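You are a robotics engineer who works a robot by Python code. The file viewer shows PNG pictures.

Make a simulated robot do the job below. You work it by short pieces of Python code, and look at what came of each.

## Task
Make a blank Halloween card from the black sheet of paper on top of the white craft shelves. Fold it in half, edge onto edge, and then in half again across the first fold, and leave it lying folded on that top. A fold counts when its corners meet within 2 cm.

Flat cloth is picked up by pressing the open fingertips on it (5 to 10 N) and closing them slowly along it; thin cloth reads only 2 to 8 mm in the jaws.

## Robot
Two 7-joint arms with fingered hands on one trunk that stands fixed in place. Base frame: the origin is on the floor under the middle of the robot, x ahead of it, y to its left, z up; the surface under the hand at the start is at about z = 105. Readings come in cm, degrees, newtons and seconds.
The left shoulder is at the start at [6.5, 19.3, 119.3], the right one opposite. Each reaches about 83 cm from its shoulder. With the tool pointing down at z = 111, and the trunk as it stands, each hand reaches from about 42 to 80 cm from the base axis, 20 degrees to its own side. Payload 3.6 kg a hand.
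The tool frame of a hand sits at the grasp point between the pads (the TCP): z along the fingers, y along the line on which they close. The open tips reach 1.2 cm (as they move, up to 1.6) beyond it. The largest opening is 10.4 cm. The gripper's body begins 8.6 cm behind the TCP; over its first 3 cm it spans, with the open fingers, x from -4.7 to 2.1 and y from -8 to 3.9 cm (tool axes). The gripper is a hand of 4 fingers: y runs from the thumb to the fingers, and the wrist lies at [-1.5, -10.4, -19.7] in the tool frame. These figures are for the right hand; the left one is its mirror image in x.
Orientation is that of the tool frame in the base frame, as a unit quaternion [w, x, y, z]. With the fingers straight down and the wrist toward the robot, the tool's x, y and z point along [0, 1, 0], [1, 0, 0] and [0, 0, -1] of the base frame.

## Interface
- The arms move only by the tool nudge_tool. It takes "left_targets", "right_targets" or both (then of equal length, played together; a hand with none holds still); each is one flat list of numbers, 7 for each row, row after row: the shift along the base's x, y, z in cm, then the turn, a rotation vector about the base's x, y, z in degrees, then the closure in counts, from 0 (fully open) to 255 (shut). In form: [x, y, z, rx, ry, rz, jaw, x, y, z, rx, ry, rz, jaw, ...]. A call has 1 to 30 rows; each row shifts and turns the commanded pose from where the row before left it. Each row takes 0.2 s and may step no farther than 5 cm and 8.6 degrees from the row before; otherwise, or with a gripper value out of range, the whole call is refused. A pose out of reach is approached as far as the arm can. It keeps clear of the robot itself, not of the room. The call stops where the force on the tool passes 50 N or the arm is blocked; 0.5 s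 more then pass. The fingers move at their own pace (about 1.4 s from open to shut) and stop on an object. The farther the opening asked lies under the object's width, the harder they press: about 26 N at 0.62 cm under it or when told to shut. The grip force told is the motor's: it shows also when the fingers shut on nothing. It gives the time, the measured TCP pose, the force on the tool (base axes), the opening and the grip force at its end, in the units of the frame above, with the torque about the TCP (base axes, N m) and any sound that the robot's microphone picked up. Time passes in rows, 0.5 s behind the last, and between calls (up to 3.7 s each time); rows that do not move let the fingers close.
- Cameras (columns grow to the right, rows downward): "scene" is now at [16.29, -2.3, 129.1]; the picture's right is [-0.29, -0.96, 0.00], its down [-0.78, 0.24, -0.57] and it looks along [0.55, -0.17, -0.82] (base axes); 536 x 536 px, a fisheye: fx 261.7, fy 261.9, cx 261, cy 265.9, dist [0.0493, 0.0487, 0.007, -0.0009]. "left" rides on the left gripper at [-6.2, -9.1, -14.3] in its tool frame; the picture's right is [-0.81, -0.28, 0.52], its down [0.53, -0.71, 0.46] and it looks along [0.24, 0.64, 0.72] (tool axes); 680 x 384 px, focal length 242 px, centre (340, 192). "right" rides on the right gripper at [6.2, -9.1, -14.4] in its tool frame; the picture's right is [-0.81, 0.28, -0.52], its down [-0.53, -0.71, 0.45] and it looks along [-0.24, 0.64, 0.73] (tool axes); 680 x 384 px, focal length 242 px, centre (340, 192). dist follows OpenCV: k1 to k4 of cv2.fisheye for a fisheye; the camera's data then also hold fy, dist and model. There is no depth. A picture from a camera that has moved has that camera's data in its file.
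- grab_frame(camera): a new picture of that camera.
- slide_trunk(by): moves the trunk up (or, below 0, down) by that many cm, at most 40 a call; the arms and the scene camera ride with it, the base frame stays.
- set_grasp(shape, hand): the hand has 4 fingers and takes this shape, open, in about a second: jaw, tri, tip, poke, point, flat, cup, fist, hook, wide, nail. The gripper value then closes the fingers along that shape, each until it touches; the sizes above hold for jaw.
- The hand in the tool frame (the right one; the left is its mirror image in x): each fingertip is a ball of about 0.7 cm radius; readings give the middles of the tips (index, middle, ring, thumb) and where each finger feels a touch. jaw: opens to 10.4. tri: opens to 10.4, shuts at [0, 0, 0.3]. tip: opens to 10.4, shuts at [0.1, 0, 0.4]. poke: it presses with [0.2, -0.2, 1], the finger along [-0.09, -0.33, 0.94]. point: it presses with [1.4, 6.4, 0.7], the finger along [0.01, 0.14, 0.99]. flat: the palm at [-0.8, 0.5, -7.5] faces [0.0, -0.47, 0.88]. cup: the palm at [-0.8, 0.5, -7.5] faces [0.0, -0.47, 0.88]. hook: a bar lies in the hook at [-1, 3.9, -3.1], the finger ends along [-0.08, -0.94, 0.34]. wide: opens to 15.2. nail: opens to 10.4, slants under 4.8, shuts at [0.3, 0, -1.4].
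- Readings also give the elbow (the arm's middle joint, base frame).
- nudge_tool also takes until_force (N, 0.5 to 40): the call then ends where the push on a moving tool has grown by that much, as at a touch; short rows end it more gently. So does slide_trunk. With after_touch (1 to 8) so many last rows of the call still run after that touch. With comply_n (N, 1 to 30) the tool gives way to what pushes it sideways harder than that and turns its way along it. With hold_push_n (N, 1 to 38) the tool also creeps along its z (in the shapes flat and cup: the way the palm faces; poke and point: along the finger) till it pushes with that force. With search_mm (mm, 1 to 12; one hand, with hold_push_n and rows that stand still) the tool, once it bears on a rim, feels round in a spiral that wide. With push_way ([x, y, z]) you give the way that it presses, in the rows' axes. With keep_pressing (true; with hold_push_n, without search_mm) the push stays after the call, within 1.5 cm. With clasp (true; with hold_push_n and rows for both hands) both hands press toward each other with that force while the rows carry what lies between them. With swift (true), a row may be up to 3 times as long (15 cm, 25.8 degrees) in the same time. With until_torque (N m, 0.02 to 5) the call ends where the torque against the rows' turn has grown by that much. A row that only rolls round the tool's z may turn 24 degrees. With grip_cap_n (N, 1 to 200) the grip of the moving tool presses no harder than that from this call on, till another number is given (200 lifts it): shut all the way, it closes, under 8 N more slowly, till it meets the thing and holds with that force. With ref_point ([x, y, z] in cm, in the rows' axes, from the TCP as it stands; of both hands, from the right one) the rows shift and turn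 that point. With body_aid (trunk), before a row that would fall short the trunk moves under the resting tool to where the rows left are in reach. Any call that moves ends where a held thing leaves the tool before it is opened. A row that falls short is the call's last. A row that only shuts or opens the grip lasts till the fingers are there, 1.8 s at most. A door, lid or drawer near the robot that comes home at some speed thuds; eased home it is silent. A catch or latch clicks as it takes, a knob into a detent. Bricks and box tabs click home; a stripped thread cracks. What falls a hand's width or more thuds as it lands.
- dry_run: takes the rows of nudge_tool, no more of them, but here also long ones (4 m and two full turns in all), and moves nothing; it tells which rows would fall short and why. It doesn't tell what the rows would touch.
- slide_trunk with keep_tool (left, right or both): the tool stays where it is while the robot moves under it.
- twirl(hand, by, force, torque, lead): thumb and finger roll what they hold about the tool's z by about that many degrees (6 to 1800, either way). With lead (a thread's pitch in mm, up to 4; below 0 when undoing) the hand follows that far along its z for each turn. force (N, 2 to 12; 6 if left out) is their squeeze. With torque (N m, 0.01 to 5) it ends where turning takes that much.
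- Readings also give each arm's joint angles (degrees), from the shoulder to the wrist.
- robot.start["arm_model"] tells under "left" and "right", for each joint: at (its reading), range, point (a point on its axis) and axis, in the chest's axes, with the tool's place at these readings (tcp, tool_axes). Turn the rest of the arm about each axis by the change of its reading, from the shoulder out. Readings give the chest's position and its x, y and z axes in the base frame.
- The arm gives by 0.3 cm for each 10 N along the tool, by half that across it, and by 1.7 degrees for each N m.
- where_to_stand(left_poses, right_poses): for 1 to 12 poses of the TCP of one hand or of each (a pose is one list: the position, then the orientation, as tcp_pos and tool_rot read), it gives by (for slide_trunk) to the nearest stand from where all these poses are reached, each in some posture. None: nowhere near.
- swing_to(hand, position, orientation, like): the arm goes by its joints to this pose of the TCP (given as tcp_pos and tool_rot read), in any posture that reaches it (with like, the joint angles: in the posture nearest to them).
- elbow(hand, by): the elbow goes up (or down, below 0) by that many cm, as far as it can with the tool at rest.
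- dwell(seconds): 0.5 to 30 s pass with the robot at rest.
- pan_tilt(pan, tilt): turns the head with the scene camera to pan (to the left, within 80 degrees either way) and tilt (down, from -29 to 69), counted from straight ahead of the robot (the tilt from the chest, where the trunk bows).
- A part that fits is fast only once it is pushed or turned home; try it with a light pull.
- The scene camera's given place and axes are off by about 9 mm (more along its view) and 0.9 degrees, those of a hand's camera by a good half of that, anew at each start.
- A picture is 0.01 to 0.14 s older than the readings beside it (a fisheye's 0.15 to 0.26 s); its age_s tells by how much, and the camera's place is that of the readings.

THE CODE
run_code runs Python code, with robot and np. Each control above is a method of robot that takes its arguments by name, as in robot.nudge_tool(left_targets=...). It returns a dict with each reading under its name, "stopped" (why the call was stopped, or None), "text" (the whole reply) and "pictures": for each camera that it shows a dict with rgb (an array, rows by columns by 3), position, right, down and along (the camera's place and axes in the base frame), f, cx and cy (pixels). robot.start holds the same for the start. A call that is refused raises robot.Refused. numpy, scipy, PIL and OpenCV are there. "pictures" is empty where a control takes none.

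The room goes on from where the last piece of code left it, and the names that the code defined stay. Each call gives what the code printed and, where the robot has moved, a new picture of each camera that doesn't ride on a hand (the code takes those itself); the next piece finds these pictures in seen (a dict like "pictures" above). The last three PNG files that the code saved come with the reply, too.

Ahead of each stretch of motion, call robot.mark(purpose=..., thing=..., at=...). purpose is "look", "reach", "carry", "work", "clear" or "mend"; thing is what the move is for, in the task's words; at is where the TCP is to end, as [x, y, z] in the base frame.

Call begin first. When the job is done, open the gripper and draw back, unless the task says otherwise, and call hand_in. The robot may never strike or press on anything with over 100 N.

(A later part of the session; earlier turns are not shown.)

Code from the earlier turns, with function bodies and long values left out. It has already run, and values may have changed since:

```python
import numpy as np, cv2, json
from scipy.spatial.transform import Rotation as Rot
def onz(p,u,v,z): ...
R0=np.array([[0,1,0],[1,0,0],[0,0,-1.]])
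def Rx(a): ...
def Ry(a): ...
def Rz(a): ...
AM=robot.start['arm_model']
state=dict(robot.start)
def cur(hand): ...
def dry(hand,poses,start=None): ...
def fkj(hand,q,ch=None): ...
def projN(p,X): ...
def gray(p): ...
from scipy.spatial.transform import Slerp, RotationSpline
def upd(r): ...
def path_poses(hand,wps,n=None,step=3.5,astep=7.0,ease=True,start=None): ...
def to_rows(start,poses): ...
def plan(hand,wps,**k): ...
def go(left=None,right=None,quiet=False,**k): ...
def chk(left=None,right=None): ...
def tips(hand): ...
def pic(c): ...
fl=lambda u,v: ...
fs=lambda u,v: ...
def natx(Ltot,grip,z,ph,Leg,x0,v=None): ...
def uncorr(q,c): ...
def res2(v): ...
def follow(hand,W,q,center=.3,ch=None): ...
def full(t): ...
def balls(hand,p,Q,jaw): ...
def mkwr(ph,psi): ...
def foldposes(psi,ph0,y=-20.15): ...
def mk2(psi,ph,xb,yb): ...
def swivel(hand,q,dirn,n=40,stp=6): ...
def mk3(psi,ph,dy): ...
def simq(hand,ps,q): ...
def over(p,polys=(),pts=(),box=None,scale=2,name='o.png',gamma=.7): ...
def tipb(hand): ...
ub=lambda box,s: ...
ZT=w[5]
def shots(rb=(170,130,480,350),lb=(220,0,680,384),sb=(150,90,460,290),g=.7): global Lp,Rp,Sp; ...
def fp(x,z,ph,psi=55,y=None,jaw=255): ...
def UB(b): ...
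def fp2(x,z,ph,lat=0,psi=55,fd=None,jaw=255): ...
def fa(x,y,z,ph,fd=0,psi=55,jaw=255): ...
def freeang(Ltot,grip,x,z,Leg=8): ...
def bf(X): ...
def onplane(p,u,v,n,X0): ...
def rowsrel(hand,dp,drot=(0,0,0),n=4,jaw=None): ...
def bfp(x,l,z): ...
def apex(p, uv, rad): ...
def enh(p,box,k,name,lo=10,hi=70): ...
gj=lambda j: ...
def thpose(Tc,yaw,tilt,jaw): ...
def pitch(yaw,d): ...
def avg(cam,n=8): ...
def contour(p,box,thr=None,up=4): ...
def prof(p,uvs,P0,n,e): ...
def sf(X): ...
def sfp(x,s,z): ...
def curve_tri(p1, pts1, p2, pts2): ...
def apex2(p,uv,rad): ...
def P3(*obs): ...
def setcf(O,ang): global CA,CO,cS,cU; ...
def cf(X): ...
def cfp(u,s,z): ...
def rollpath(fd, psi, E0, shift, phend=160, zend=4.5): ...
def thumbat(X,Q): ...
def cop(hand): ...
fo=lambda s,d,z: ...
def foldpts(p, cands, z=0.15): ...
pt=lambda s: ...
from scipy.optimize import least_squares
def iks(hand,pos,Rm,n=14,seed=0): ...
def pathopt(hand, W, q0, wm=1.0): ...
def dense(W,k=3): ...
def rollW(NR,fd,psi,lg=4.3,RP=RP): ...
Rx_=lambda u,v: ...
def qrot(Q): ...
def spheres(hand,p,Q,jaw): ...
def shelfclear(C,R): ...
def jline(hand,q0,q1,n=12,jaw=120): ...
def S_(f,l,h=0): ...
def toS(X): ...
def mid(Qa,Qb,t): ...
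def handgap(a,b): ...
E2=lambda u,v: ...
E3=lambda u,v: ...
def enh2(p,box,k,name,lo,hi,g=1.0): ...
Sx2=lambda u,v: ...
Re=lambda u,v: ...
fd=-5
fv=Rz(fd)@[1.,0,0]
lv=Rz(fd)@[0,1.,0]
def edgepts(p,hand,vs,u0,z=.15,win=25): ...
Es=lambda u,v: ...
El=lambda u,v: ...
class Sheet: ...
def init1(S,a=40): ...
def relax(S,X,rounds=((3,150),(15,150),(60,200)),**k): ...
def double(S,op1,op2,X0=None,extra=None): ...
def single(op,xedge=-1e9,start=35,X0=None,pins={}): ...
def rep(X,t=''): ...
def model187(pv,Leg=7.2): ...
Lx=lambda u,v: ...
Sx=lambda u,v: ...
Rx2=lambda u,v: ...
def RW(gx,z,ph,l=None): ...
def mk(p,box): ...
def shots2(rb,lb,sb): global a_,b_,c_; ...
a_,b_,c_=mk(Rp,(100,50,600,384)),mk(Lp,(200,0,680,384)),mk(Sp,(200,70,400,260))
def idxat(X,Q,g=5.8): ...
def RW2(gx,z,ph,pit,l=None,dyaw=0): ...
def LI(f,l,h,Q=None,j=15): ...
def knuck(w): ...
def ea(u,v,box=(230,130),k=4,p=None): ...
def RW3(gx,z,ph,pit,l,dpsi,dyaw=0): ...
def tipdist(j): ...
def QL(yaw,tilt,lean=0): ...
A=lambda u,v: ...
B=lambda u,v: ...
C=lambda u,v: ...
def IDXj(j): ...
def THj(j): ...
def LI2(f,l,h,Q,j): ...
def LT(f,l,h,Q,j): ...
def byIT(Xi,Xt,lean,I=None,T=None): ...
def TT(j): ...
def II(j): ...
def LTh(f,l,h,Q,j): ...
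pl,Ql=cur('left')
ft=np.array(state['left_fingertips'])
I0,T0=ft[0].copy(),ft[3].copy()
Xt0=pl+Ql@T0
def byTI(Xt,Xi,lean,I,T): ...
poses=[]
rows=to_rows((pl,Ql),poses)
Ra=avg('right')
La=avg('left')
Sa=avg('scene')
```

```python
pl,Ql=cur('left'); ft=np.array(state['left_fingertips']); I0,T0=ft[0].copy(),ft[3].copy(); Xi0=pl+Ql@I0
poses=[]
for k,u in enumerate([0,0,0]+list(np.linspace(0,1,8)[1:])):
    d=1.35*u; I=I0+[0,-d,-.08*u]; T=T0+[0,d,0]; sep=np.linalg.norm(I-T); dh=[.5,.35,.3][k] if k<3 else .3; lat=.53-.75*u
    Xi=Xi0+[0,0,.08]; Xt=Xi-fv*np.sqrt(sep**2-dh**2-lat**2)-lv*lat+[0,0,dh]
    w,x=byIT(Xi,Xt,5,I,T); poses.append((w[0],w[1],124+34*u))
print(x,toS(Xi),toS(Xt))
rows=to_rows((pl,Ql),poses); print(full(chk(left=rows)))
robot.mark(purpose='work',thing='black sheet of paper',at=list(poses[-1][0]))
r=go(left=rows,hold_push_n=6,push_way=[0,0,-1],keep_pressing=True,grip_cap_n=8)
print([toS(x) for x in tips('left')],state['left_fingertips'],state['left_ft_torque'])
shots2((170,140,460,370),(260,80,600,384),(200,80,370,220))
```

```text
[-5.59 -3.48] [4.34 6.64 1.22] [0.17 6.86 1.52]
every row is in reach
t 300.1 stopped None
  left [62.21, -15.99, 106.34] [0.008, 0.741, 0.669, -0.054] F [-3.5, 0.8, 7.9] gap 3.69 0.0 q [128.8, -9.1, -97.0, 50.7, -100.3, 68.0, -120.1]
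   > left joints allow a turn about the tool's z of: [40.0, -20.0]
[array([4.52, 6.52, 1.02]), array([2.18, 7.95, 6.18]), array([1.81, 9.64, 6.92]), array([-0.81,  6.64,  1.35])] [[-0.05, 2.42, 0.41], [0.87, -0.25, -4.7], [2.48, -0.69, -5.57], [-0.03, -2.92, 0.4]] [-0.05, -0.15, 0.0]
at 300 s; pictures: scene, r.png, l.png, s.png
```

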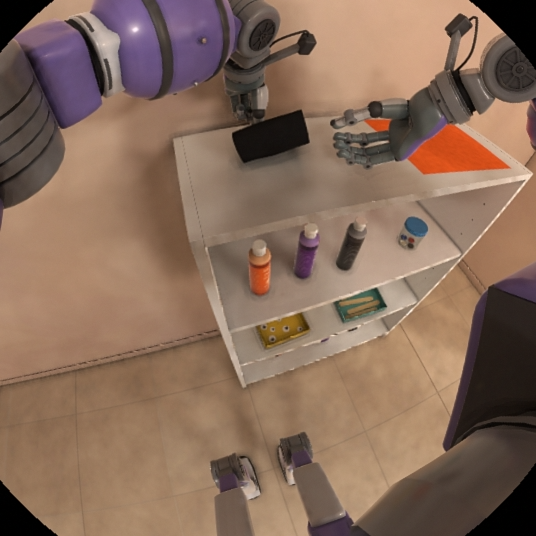

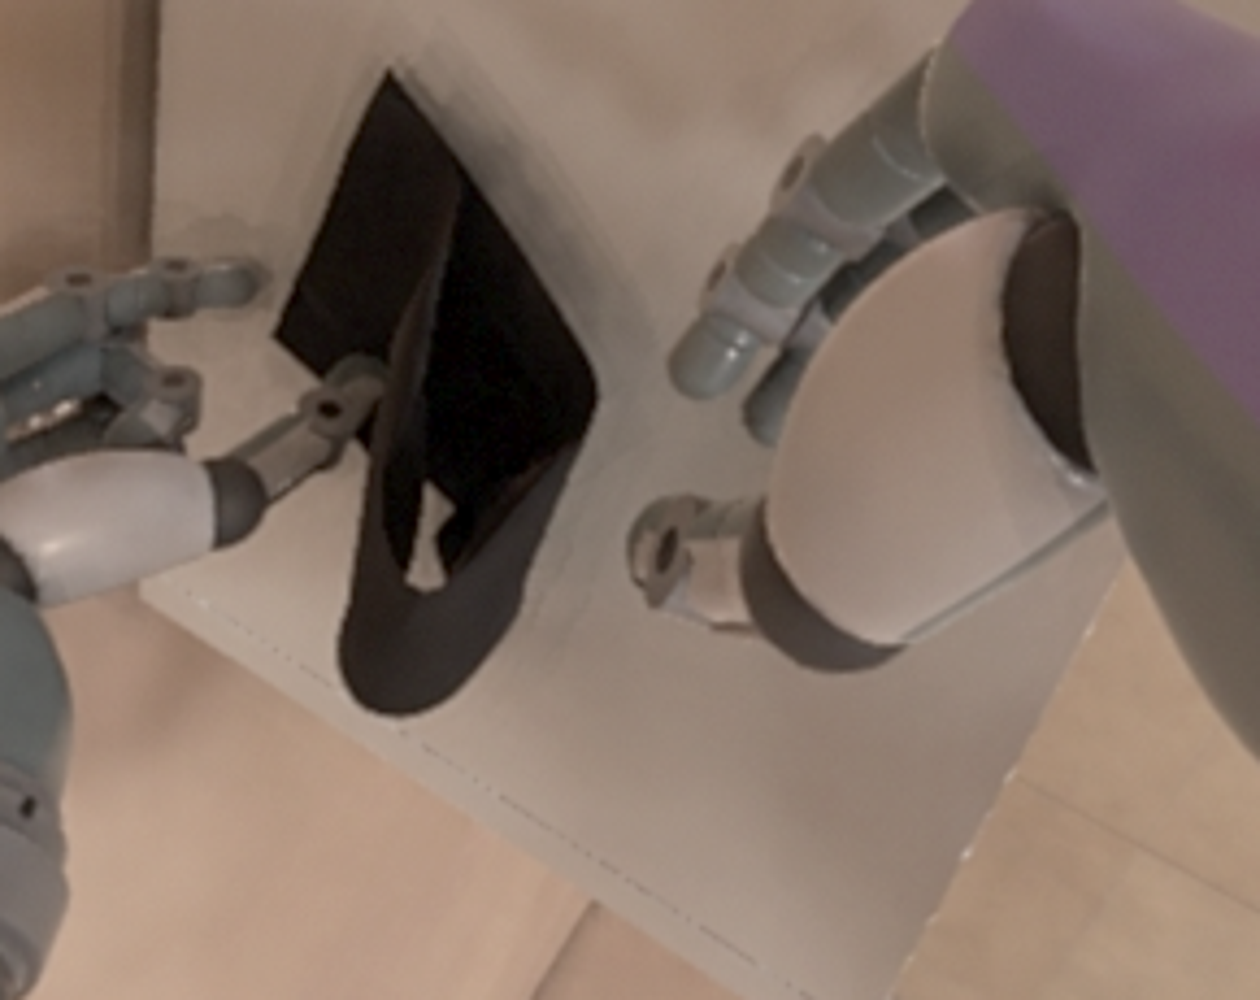

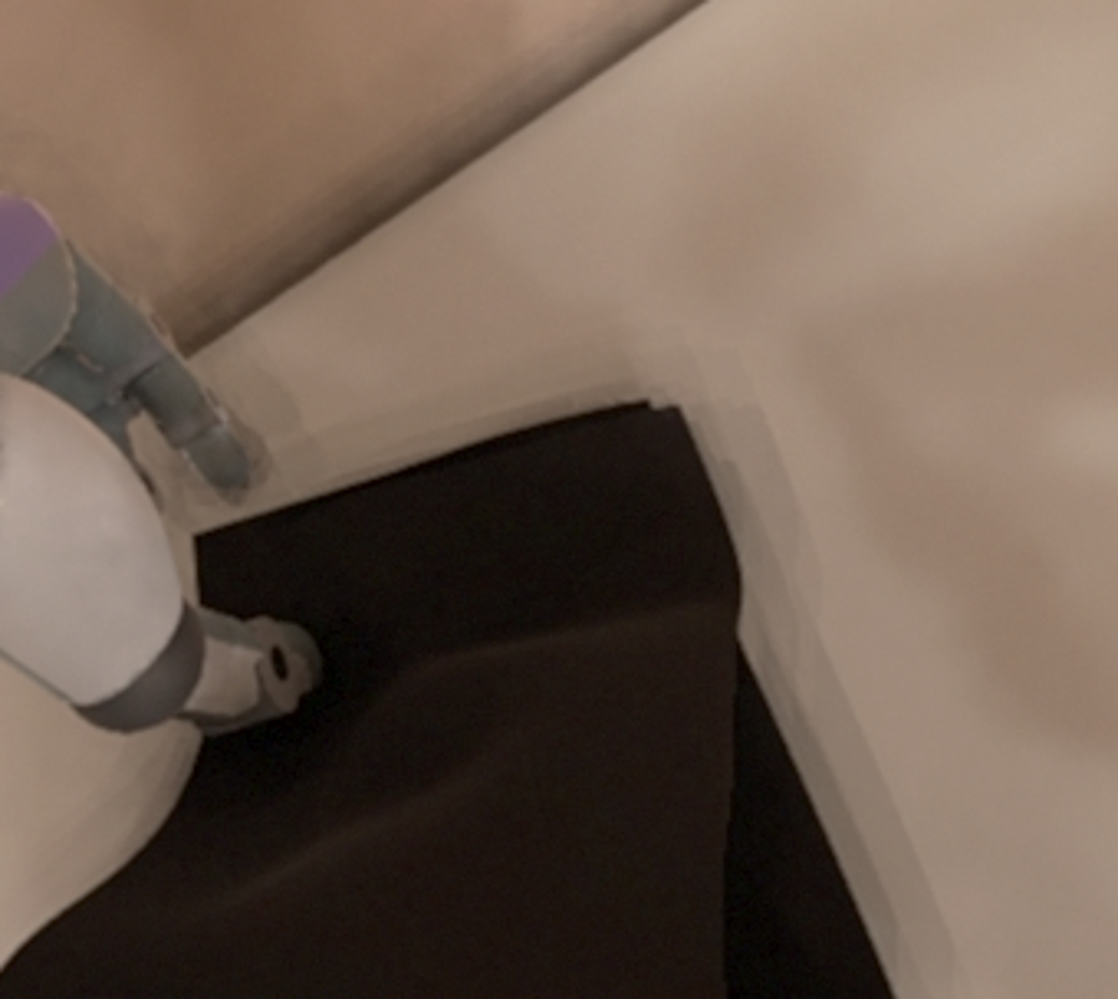

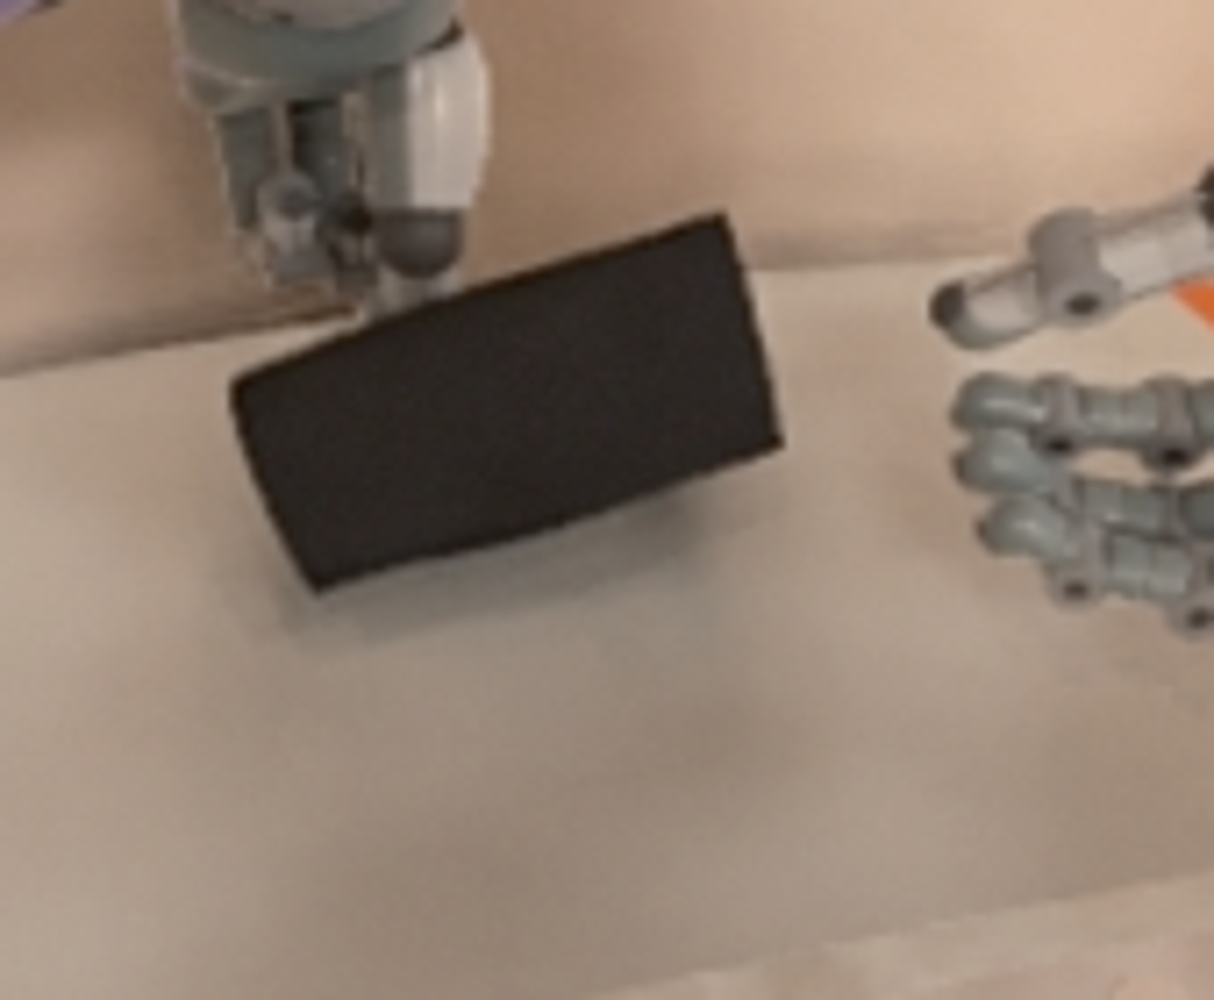

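```python
for nm,obs in [('flap NL',[a_(392,72),b_(680,406)]),('NR',[a_(389,66),b_(650,401)]),('FR',[a_(273,336),b_(194,536)]),('rearR',[a_(598,390),c_(783,443)]),('rearL',[a_(522,600),c_(318,593)])]:
    X,e=P3(*obs); print(nm,toS(X),e)
Ra=avg('right'); La=avg('left'); Sa=avg('scene')
enh2(Ra,(215,145,330,315),6,'r.png',5,80,.8); enh2(La,(290,180,540,384),5,'l.png',5,70,.8); enh2(Sa,(220,100,330,175),10,'s.png',5,80,.8)
for uv in [(395,718),(340,660),(375,440),(455,170),(425,400),(445,590),(585,435)]: print(uv,[toS(onz(*a_(*uv),ZT+h)) for h in (0.3,2,4,6,8)])
for uv in [(230,385),(724,212),(783,443),(318,593)]: print(uv,[toS(onz(*c_(*uv),ZT+h)) for h in (0.3,2,4,6,8)])
for uv in [(740,590),(725,990),(890,990),(203,740),(0,965)]: print(uv,[toS(onz(*b_(*uv),ZT+h)) for h in (0.3,2,4,6,8)])
```

```text
flap NL [-0.09 -2.8   1.76] [0.03, 0.03]
NR [ 0.54 -2.57  1.1 ] [0.01, 0.01]
FR [3.33 8.14 0.28] [0.04, 0.04]
rearR [-8.86  0.35  4.23] [0.04, 0.04]
rearL [-7.68 10.85  0.9 ] [0.09, 0.09]
(395, 718) [array([-4.48, 19.82,  0.3 ]), array([-5.32, 17.23,  2.  ]), array([-6.31, 14.18,  4.  ]), array([-7.3 , 11.12,  6.  ]), array([-8.28,  8.07,  8.  ])]
(340, 660) [array([-1.86, 19.03,  0.3 ]), array([-2.9, 16.5,  2. ]), array([-4.13, 13.52,  4.  ]), array([-5.35, 10.54,  6.  ]), array([-6.58,  7.56,  8.  ])]
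(375, 440) [array([-1.13,  9.46,  0.3 ]), array([-2.23,  7.67,  2.  ]), array([-3.52,  5.56,  4.  ]), array([-4.82,  3.46,  6.  ]), array([-6.11,  1.35,  8.  ])]
(455, 170) [array([-1.54, -0.36,  0.3 ]), array([-2.6 , -1.38,  2.  ]), array([-3.86, -2.6 ,  4.  ]), array([-5.11, -3.81,  6.  ]), array([-6.37, -5.02,  8.  ])]
(425, 400) [array([-2.44,  7.01,  0.3 ]), array([-3.44,  5.41,  2.  ]), array([-4.61,  3.53,  4.  ]), array([-5.79,  1.65,  6.  ]), array([-6.96, -0.24,  8.  ])]
(445, 590) [array([-4.86, 13.21,  0.3 ]), array([-5.67, 11.12,  2.  ]), array([-6.62,  8.68,  4.  ]), array([-7.57,  6.23,  6.  ]), array([-8.53,  3.78,  8.  ])]
(585, 435) [array([-7.5 ,  4.99,  0.3 ]), array([-8.11,  3.55,  2.  ]), array([-8.82,  1.85,  4.  ]), array([-9.53,  0.15,  6.  ]), array([-10.24,  -1.55,   8.  ])]
(230, 385) [array([ 4.75, 11.13,  0.3 ]), array([ 1.23, 11.49,  2.  ]), array([-2.91, 11.93,  4.  ]), array([-7.06, 12.36,  6.  ]), array([-11.2 ,  12.79,   8.  ])]
(724, 212) [array([14.53, -6.87,  0.3 ]), array([10.32, -5.23,  2.  ]), array([ 5.36, -3.3 ,  4.  ]), array([ 0.4 , -1.37,  6.  ]), array([-4.56,  0.56,  8.  ])]
(783, 443) [array([-1.89, -2.78,  0.3 ]), array([-4.94, -1.42,  2.  ]), array([-8.53,  0.17,  4.  ]), array([-12.12,   1.76,   6.  ]), array([-15.71,   3.35,   8.  ])]
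(318, 593) [array([-6.87, 10.68,  0.3 ]), array([-9.57, 11.08,  2.  ]), array([-12.75,  11.55,   4.  ]), array([-15.92,  12.02,   6.  ]), array([-19.1 ,  12.49,   8.  ])]
(740, 590) [array([-3.2 , -1.89,  0.3 ]), array([-3.51, -1.59,  2.  ]), array([-3.88, -1.23,  4.  ]), array([-4.25, -0.87,  6.  ]), array([-4.62, -0.51,  8.  ])]
(725, 990) [array([-8.18,  1.88,  0.3 ]), array([-8.  ,  1.81,  2.  ]), array([-7.78,  1.73,  4.  ]), array([-7.57,  1.65,  6.  ]), array([-7.36,  1.56,  8.  ])]
(890, 990) [array([-8.82, -0.21,  0.3 ]), array([-8.58, -0.07,  2.  ]), array([-8.29,  0.09,  4.  ]), array([-8.  ,  0.25,  6.  ]), array([-7.71,  0.42,  8.  ])]
(203, 740) [array([-1.27,  9.32,  0.3 ]), array([-1.78,  8.51,  2.  ]), array([-2.38,  7.55,  4.  ]), array([-2.97,  6.6 ,  6.  ]), array([-3.57,  5.65,  8.  ])]
(0, 965) [array([-3.6, 15.3,  0.3]), array([-3.88, 13.89,  2.  ]), array([-4.2 , 12.24,  4.  ]), array([-4.52, 10.58,  6.  ]), array([-4.85,  8.93,  8.  ])]
at 300 s; pictures: r.png, l.png, s.png
```

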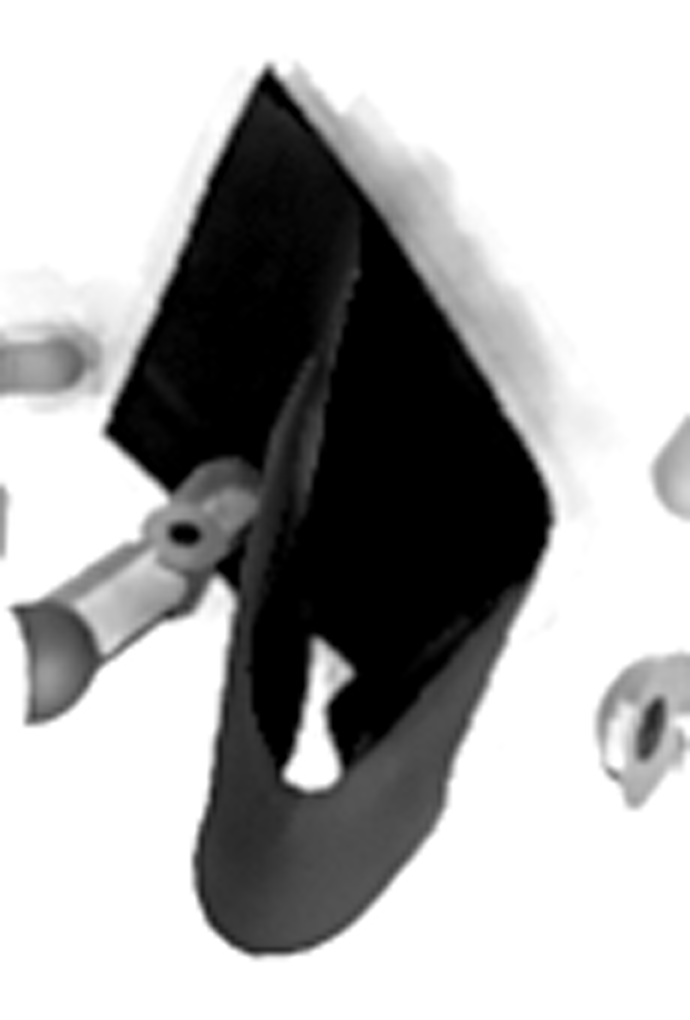

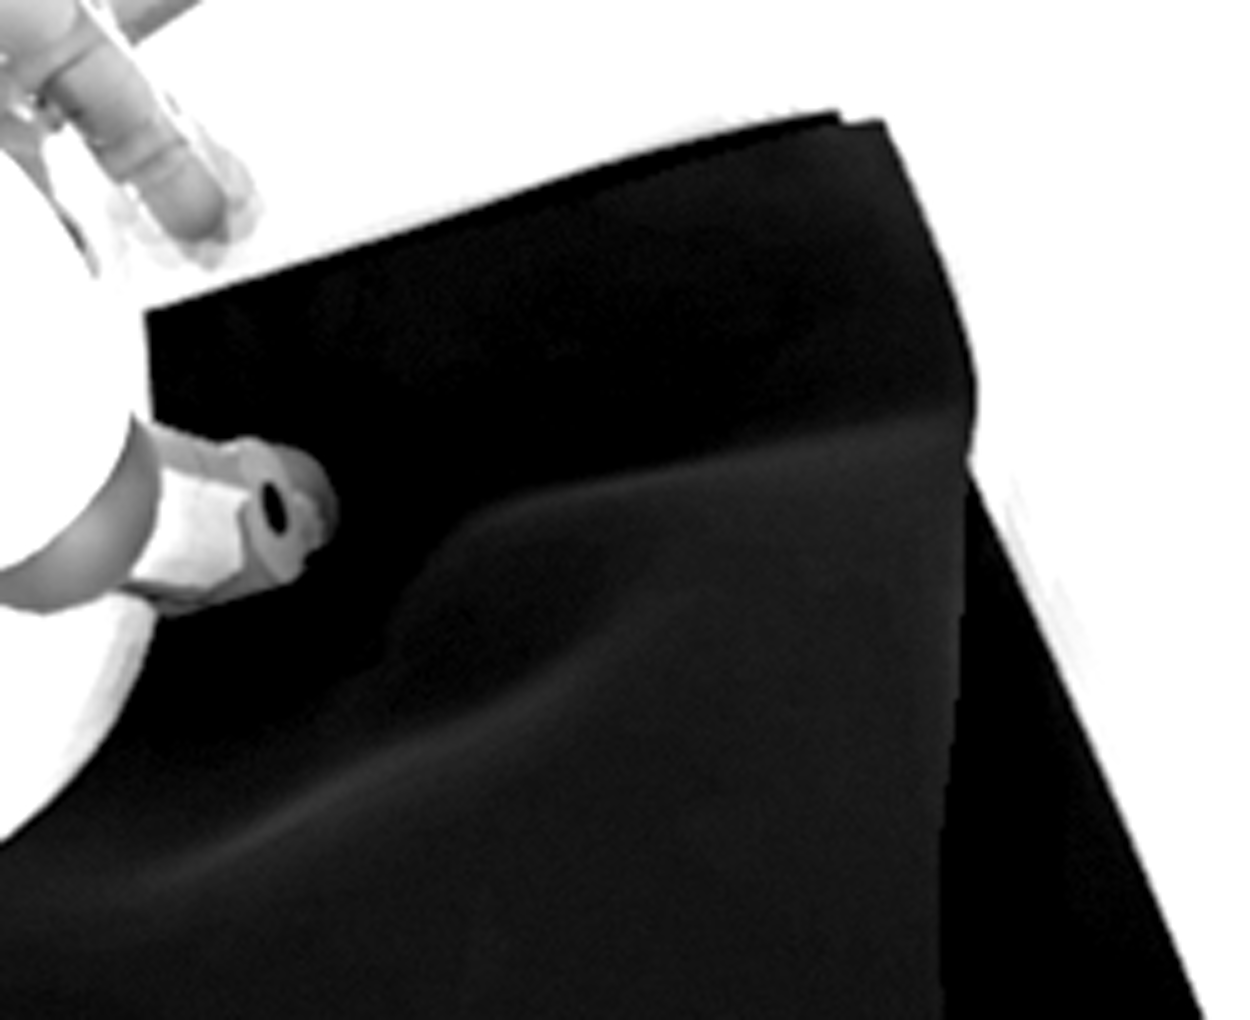

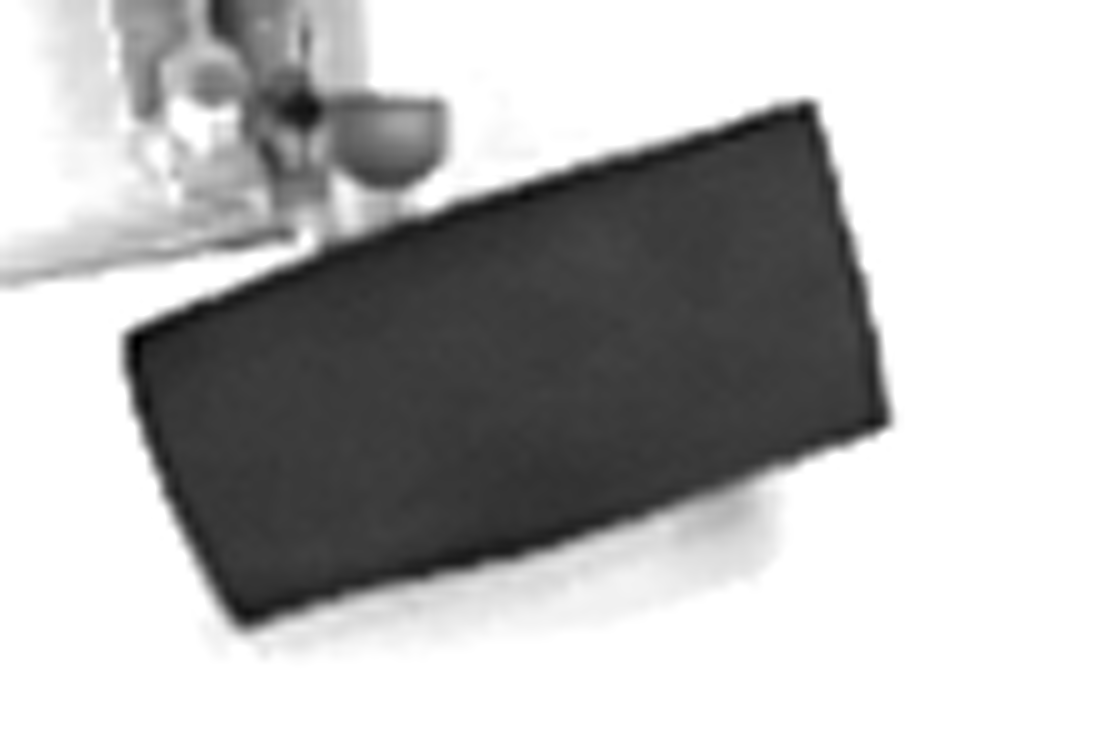

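```python
pl,Ql=cur('left'); ft=np.array(state['left_fingertips']); T0=ft[3].copy(); Xt0=pl+Ql@T0
def QR(yaw,tilt,lean=0): return Rz(yaw)@Rx(lean)@Ry(-tilt)@R0     # lean>0: wrist to the right
FM=np.array([-1.1,5.9,.3])
def FMj(j): return np.array([-1.1,gj(j),.35])
def RF(X,Q,j=0): return (np.array(X)-Q@FMj(j),Q,j)
for yaw,lean in [(5,28),(5,35),(0,30),(8,30)]:
    Q=QL(yaw,1.5,lean); w=(Xt0-Q@T0,Q,158)
    print(yaw,lean,full(chk(left=plan('left',[w]))),toS(w[0]+Q@[-6.2,-9.1,-14.3]),toS(w[0]+Q@ft[0]))
pr,Qr=cur('right')
wpre=RF(S_(-12,0,13),QR(0,15,20),10)
print(Rot.from_matrix(wpre[1]@Qr.T).as_rotvec(degrees=True).round(),wpre[0].round(1))
for s in iks('right',wpre[0],wpre[1]): print(s[0].round(),round(s[1],2))
print(np.array(AM['right']['range']).round(),state['right_joint angles'])
```

```text
5 28 every row is in reach [-7.51  6.85 17.08] [4.44 7.61 1.47]
5 35 every row is in reach [-7.84  8.73 16.79] [4.44 7.62 1.47]
0 30 every row is in reach [-7.52  7.98 17.02] [4.5  7.15 1.47]
8 30 every row is in reach [-7.64  7.04 17.02] [4.38 7.89 1.47]
[-72. -46.  62.] [ 41.9 -20.  117.1]
[ 110.   81.  -48.  141. -103.   75. -107.] 0.0
[  31.  106.   23.  141.  -99.   54. -103.] 0.0
[ 37. 112.  14. 142.  82. -47.  79.] 0.0
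[103.  80. -41. 141.  77. -76.  73.] 0.0
[170. -23. 118. 137. -75. -94. -98.] 5.8
[  66.  -13.   27.  144. -164.  115.  172.] 9.74
[-66.  72.  99. 134. -48.  22. 172.] 12.12
[[ -66.  170.]
 [ -23.  147.]
 [-147.  147.]
 [   2.  144.]
 [-164.  164.]
 [-115.  115.]
 [-172.  172.]] [-11.5, 92.3, 53.2, 125.0, 101.1, -61.2, 143.6]
at 300 s; pictures: scene
```

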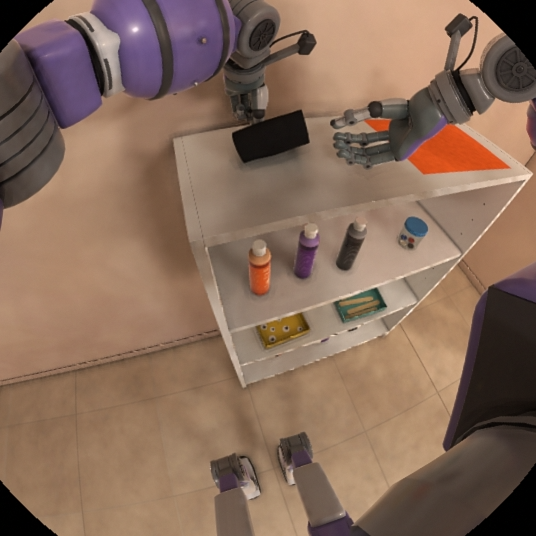

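```python
def track(hand,poses,q0=None):
    rg=np.array(AM[hand]['range']); q=np.array(q0 if q0 is not None else state[hand+'_joint angles'],float); out=[]
    for p,Q in poses:
        def res(x):
            pp,QQ,_,_=fkj(hand,x,None); return np.r_[pp-p,20*Rot.from_matrix(QQ@Q.T).as_rotvec(),.002*(x-q)]
        s=least_squares(res,np.clip(q,rg[:,0]+.1,rg[:,1]-.1),bounds=(rg[:,0],rg[:,1])); q=s.x; out.append((q.round(),round(np.linalg.norm(s.fun[:6]),2)))
    return out
for j,yaw,tilt in [(10,-7,-6),(120,-7,-10),(245,-7,-15),(245,-19,-15)]:
    seq=[RF(S_(-9,-3,13),QR(25,10,25),j),RF(S_(-6.5,3,9.5),QR(yaw,5,25),j),RF(S_(-10,3.5,2),QR(yaw,tilt,8),j),RF(S_(-12,3.5,1.2),QR(yaw,tilt,5),j),RF(S_(-12,7,1.2),QR(yaw,tilt,5),j),RF(S_(-12,0,1.2),QR(yaw,tilt,5),j)]
    st,ps=path_poses('right',seq)
    tr=track('right',[(p,Q) for p,Q,_ in ps])
    print(j,yaw,tilt,len(ps),max(t[1] for t in tr),tr[-1][0],max(t[0][3] for t in tr))
    print('    ',dry('right',[(w[0],w[1]) for w in seq]).split('\n')[0][:300])
```

```text
10 -7 -6 35 0.0 [-11. 117.  50. 135.  83. -68.  79.] 135.0
     every row is in reach
120 -7 -10 35 0.0 [-14. 120.  51. 127.  88. -67.  72.] 127.0
     every row is in reach
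245 -7 -15 36 0.0 [-18. 125.  51. 117.  95. -66.  64.] 124.0
     every row is in reach
245 -19 -15 38 0.0 [-19. 126.  53. 117.  92. -70.  79.] 124.0
     right hand would fall short: row 5 (row 5: the arm would meet the other arm; short by 2.8 cm and 0.0 degrees; another posture of the arm reaches the last pose; with body_aid the robot looks for a place from which the rows are in reach)
at 300 s; pictures: scene
```

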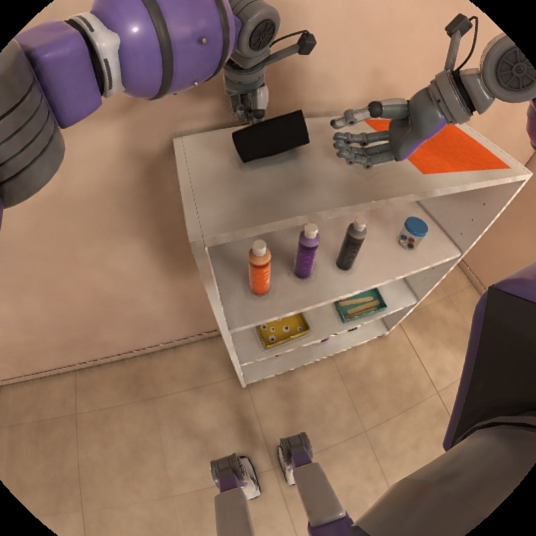

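```python
pr,Qr=cur('right'); pl,Ql=cur('left')
wpre=RF(S_(-9,-5.5,12.5),QR(18,8,28),10)
Qm=Slerp([0,1],Rot.from_matrix(np.array([Qr,wpre[1]])))(.35).as_matrix()
wp=[(pr+(wpre[0]-pr)*.35+[0,-1.5,2.0],Qm,170),wpre]
st,ps=path_poses('right',wp,step=3,astep=7)
print(len(ps),min(handgap((pl,Ql,158),w)[0] for w in ps),min(shelfclear(*spheres('right',*w))[0] for w in ps).round(1))
print(max((np.array([toS(c) for c in spheres('right',*w)[0][:16]])[:,1]).max() for w in ps))
rows=to_rows(st,ps); print(full(chk(right=rows)))
robot.mark(purpose='reach',thing='black sheet of paper',at=list(wpre[0]))
r=go(right=rows)
pl,Ql=cur('left'); ft=np.array(state['left_fingertips']); T0=ft[3].copy(); Xt0=pl+Ql@T0; print(toS(Xt0),state['left_contact_force'])
Q1=QL(-4,1.5,8); Q2=QL(5,1.5,30)
wl=[(Xt0-Q1@T0,Q1,158),(Xt0-Q2@T0,Q2,158)]
rows=plan('left',wl,astep=4.5); print(len(rows),full(chk(left=rows)))
robot.mark(purpose='work',thing='black sheet of paper',at=list(wl[-1][0]))
r=go(left=rows,hold_push_n=7,push_way=[0,0,-1],keep_pressing=True)
print([toS(x) for x in tips('left')],state['left_fingertips'],state['left_ft_torque'])
shots2((120,40,560,384),(240,80,640,384),(190,70,380,220))
```

```text
21 3.7 3.7
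-2.11
every row is in reach
t 304.9 stopped None
  right [44.2, -27.65, 117.25] [-0.155, 0.58, 0.775, 0.198] F [0.3, -0.5, -0.5] gap 9.57 0.0 q [-4.3, 92.3, 55.2, 112.4, 117.0, -62.1, 18.9]
   > right joints allow a turn about the tool's z of: [170.0, -120.0]
[-0.51  6.63  1.29] [-0.2, -1.6, 6.7]
10 every row is in reach
t 307.4 stopped None
  left [62.13, -15.21, 106.21] [0.195, 0.65, 0.715, -0.167] F [-0.3, 0.4, 5.5] gap 4.05 0.0 q [125.4, 7.9, -96.6, 77.7, -116.7, 54.3, -82.3]
   > left joints allow a turn about the tool's z of: [40.0, -60.0]
[array([4.65, 7.76, 1.11]), array([ 1.11, 10.4 ,  5.08]), array([ 0.34, 12.12,  5.03]), array([-0.73,  6.81,  1.2 ])] [[0.04, 2.68, 0.4], [0.87, -0.25, -4.7], [2.48, -0.69, -5.57], [0.01, -2.78, 0.22]] [0.01, 0.14, -0.05]
at 307 s; pictures: scene, r.png, l.png, s.png
```

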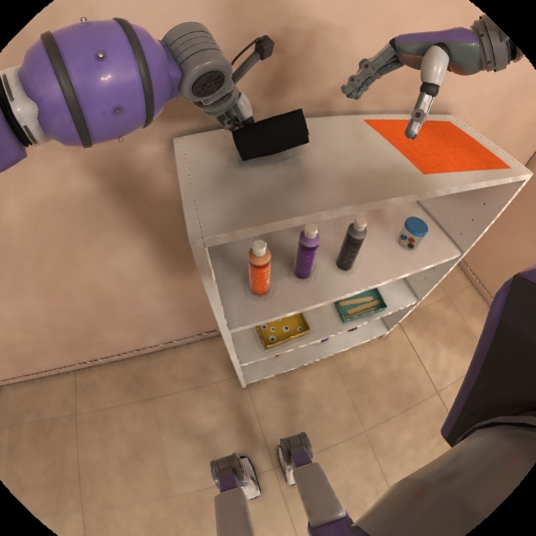

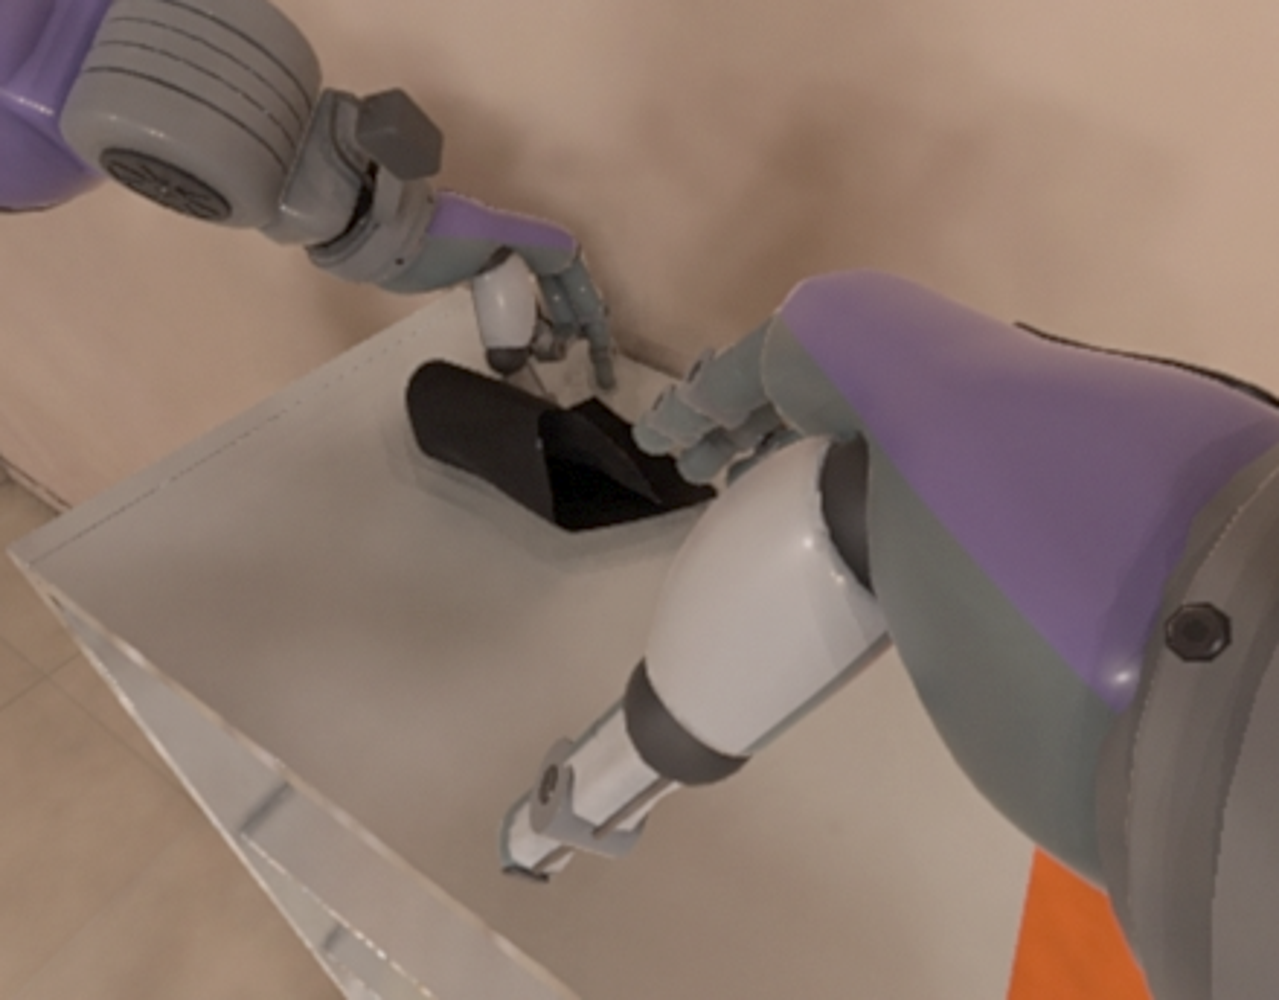

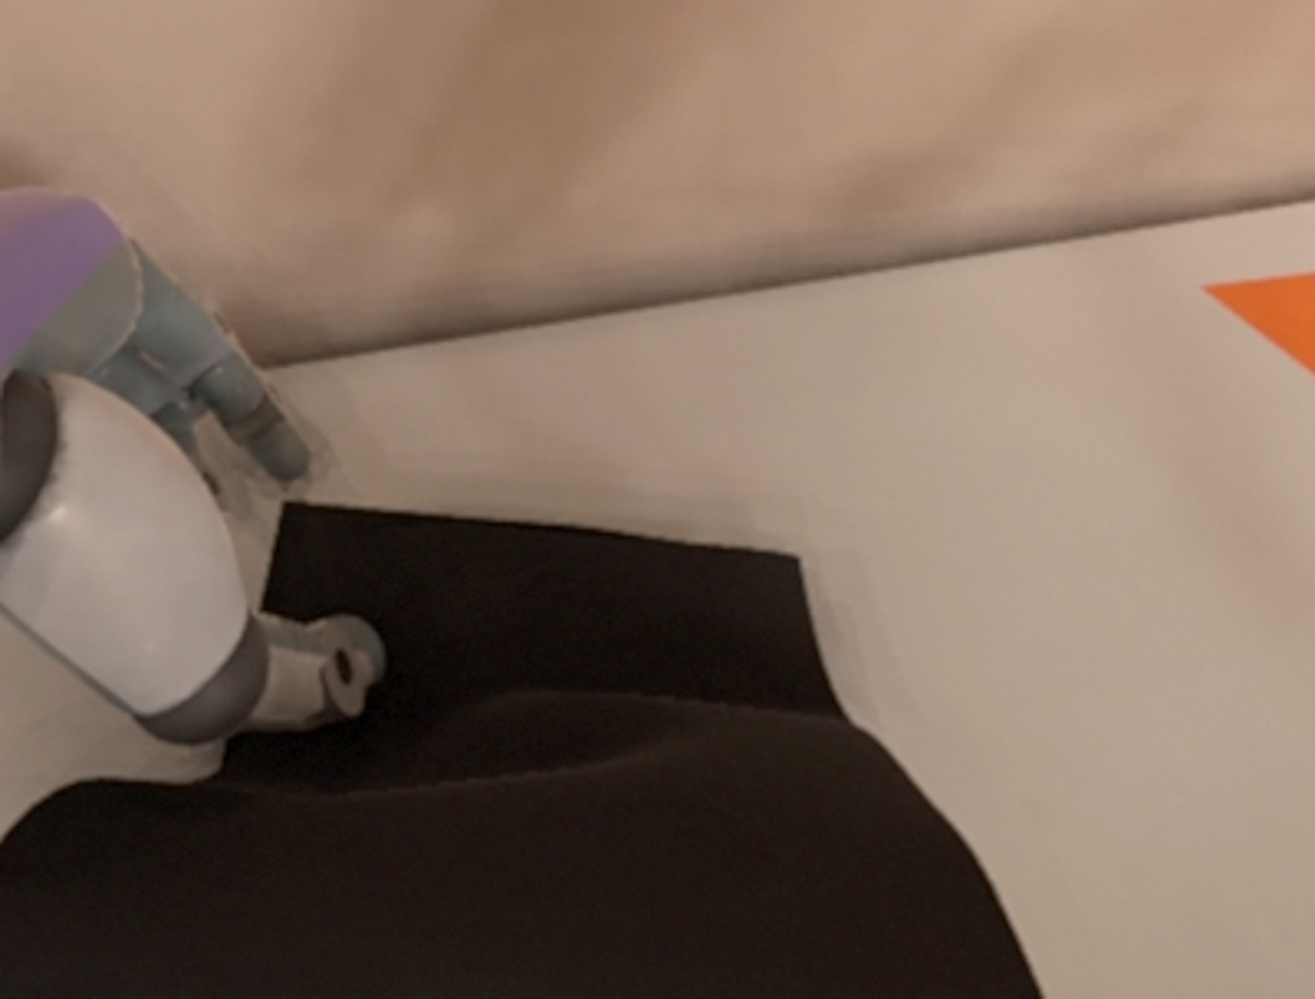

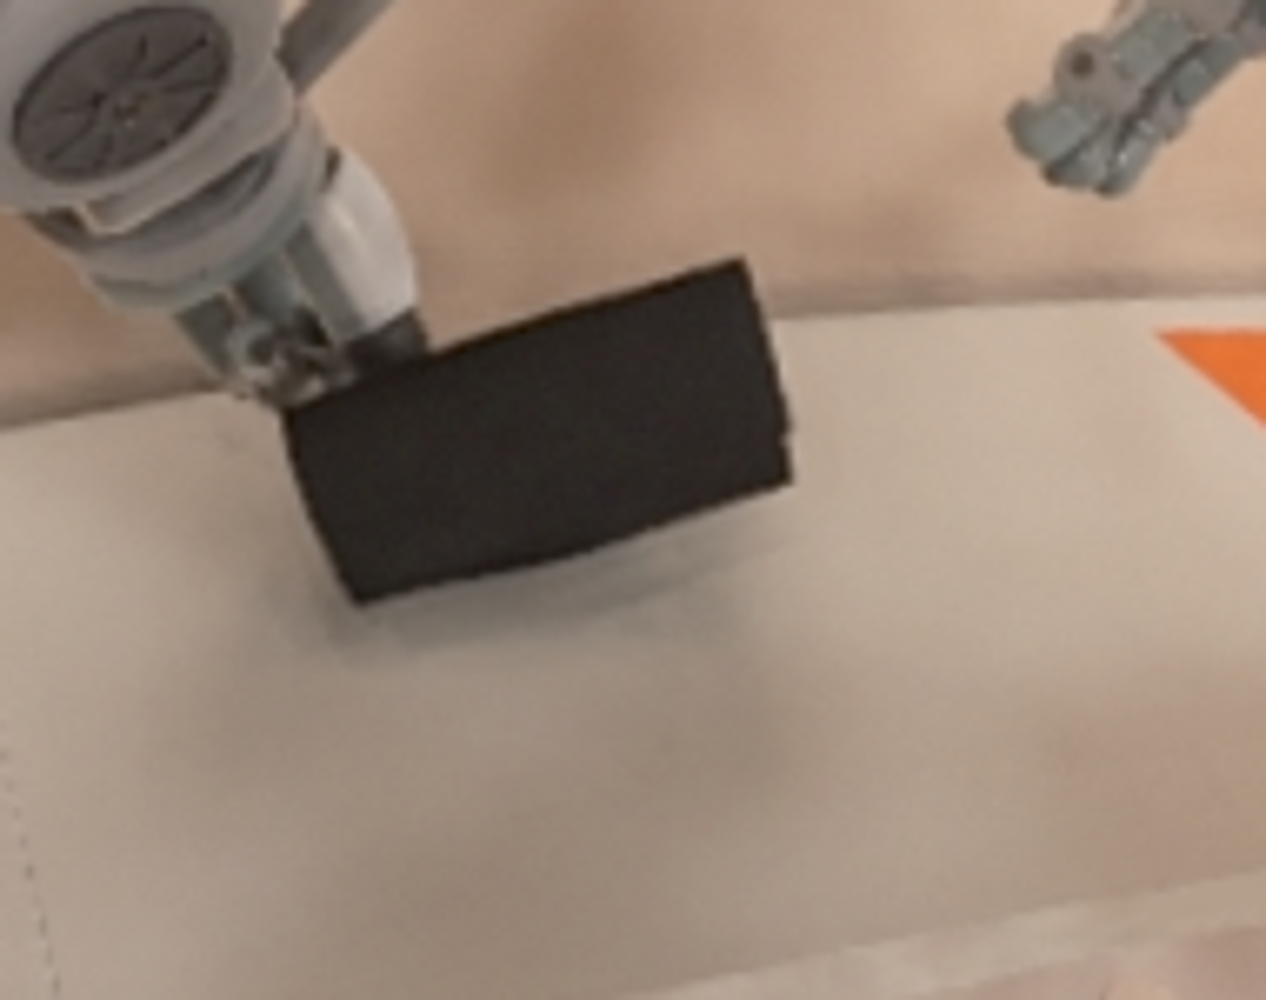

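```python
for nm,obs in [('NR',[a_(718,493),b_(798,557)]),('FR',[a_(596,396),b_(285,501)]),('topR',[a_(548,412),c_(742,257)]),('rearR',[a_(562,528),c_(791,483)]),('rearL',[a_(425,455),c_(358,603)]),('topL',[a_(425,362),c_(283,410)])]:
    X,e=P3(*obs); print(nm,toS(X),e)
Ra=avg('right'); enh2(Ra,(250,150,375,235),10,'r.png',5,80,.8)
```

```text
NR [-0.11 -2.85  1.98] [0.05, 0.05]
FR [3.9  7.98 0.07] [0.11, 0.11]
topR [-7.9   1.9   9.52] [0.0, 0.0]
rearR [-8.53  0.45  4.08] [0.14, 0.14]
rearL [-7.05 10.85  0.99] [0.05, 0.05]
topL [-5.33 12.1   5.55] [0.02, 0.02]
at 307 s; pictures: r.png
```

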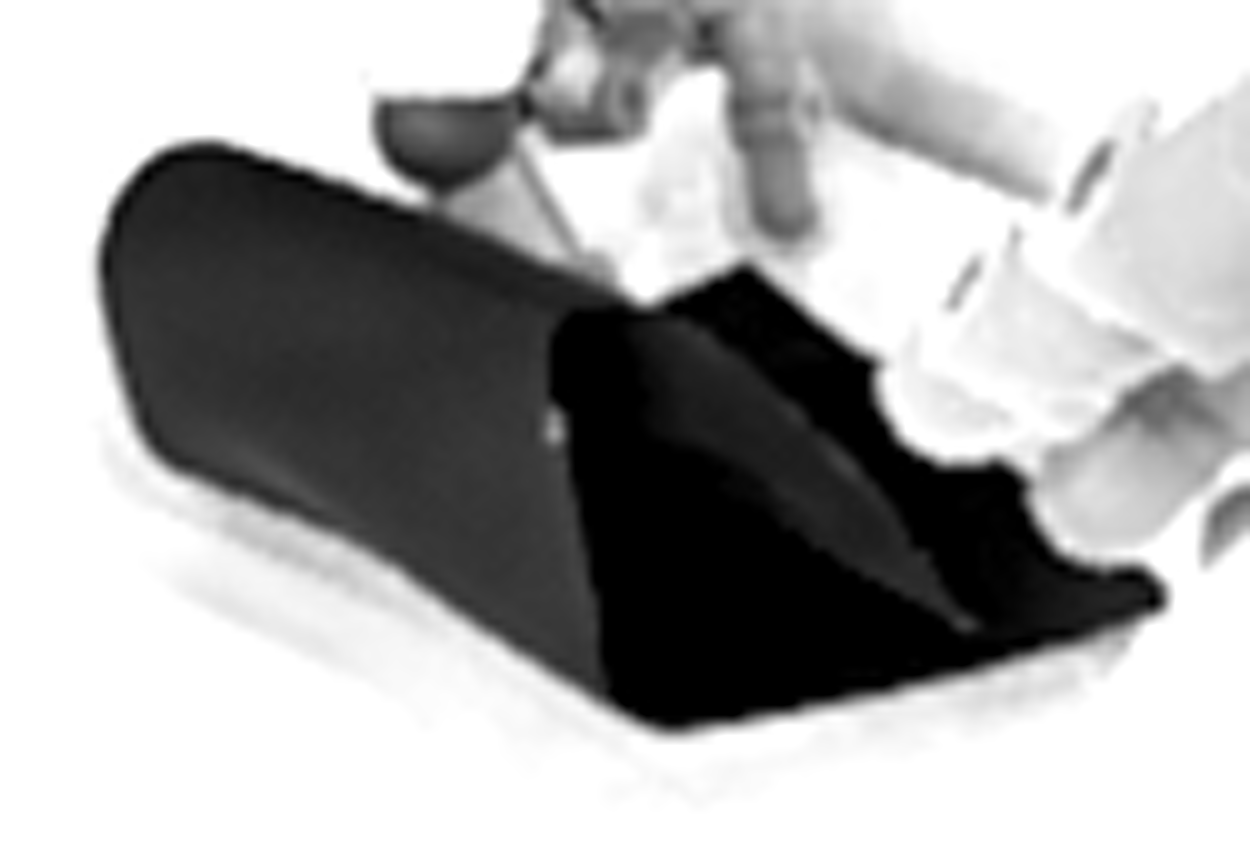

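```python
CO=S_(3.45,8.1,0); cyaw=fd-14.5
def setC(o,yaw):
    global CO,cyaw,ce,cn
    CO=np.array(o,float); cyaw=yaw; ce=np.array([np.cos(np.radians(yaw)),np.sin(np.radians(yaw)),0]); cn=np.array([-ce[1],ce[0],0])
setC(CO,cyaw)
def C_(s,w,h=0): return CO-ce*s-cn*w+[0,0,h]
def toC(X): d=np.array(X)-CO; return np.array([-d@ce,-d@cn,d[2]]).round(2)
pl,Ql=cur('left'); print('pin',toC(tips('left')[3]),'cam',toC(pl+Ql@[-6.2,-9.1,-14.3]))
wp=[RF(C_(6.6,10,11.3),QR(3,8,28),10),RF(C_(6.7,7,7.8),QR(-5,6,26),10),RF(C_(10,6.6,5.6),QR(-10,2,18),10),RF(C_(12.3,6.4,3.4),QR(-14,-4,9),10),RF(C_(13.0,6.2,2.2),QR(-16,-8,5),10)]
st,ps=path_poses('right',wp,step=1.6,astep=5)
print(len(ps),[handgap((pl,Ql,158),w) for w in wp],min(shelfclear(*spheres('right',*w))[0] for w in ps).round(1))
rows=to_rows(st,ps); print(full(chk(right=rows)))
for w in wp: print([toC(w[0]+w[1]@np.array(t)) for t in [(.6,5.75,.3),(-2.8,5.8,0),(0,-5.8,.2)]])
```

```text
pin [3.72 2.29 1.2 ] cam [10.42  3.44 16.8 ]
18 [(np.float64(3.8), (np.int64(19), np.int64(1))), (np.float64(2.6), (np.int64(19), np.int64(3))), (np.float64(1.5), (np.int64(19), np.int64(3))), (np.float64(2.0), (np.int64(19), np.int64(3))), (np.float64(2.4), (np.int64(19), np.int64(3)))] 1.3
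every row is in reach
[array([ 7.17,  8.64, 12.14]), array([ 5.96, 11.54, 10.81]), array([17.82, 12.85, 10.53])]
[array([7.08, 5.54, 8.59]), array([6.26, 8.63, 7.37]), array([18.2 ,  8.47,  7.33])]
[array([10.26,  5.02,  6.17]), array([9.68, 8.3 , 5.41]), array([21.57,  7.4 ,  5.7 ])]
[array([12.45,  4.74,  3.72]), array([12.06,  8.12,  3.48]), array([23.85,  6.57,  4.52])]
[array([13.09,  4.51,  2.4 ]), array([12.79,  7.91,  2.39]), array([24.45,  5.96,  4.04])]
at 307 s; pictures: scene
```

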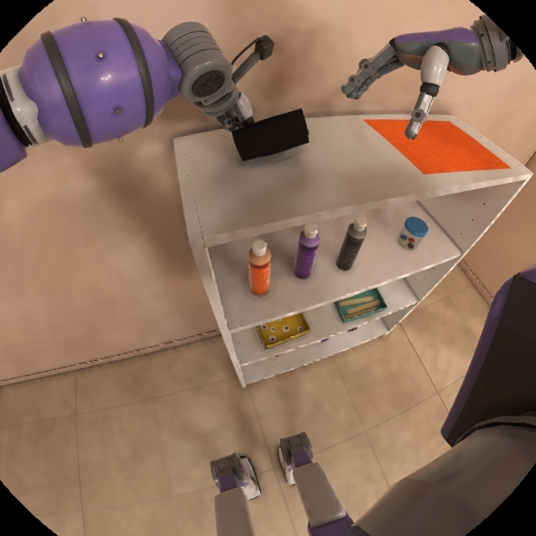

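```python
robot.mark(purpose='work',thing='black sheet of paper',at=list(wp[-1][0]))
r=go(right=rows)
print([toC(x) for x in tips('right')],state['left_contact_force'],toC(tips('left')[3]))
shots2((170,100,470,340),(280,140,680,384),(190,70,380,220))
```

```text
t 311.5 stopped None
  right [44.19, -13.65, 108.28] [-0.08, 0.796, 0.599, -0.008] F [1.4, -0.5, 1.6] gap 9.71 0.0 q [-12.8, 135.2, 53.5, 128.2, 88.6, -68.1, 95.7]
   > right joints allow a turn about the tool's z of: [30.0, -170.0]
[array([12.92,  4.5 ,  2.44]), array([13.12,  6.25,  2.26]), array([12.92,  7.9 ,  2.43]), array([24.45,  5.89,  4.06])] [0.0, 1.5, 8.9] [3.61 2.34 1.08]
at 312 s; pictures: scene, r.png, l.png, s.png
```

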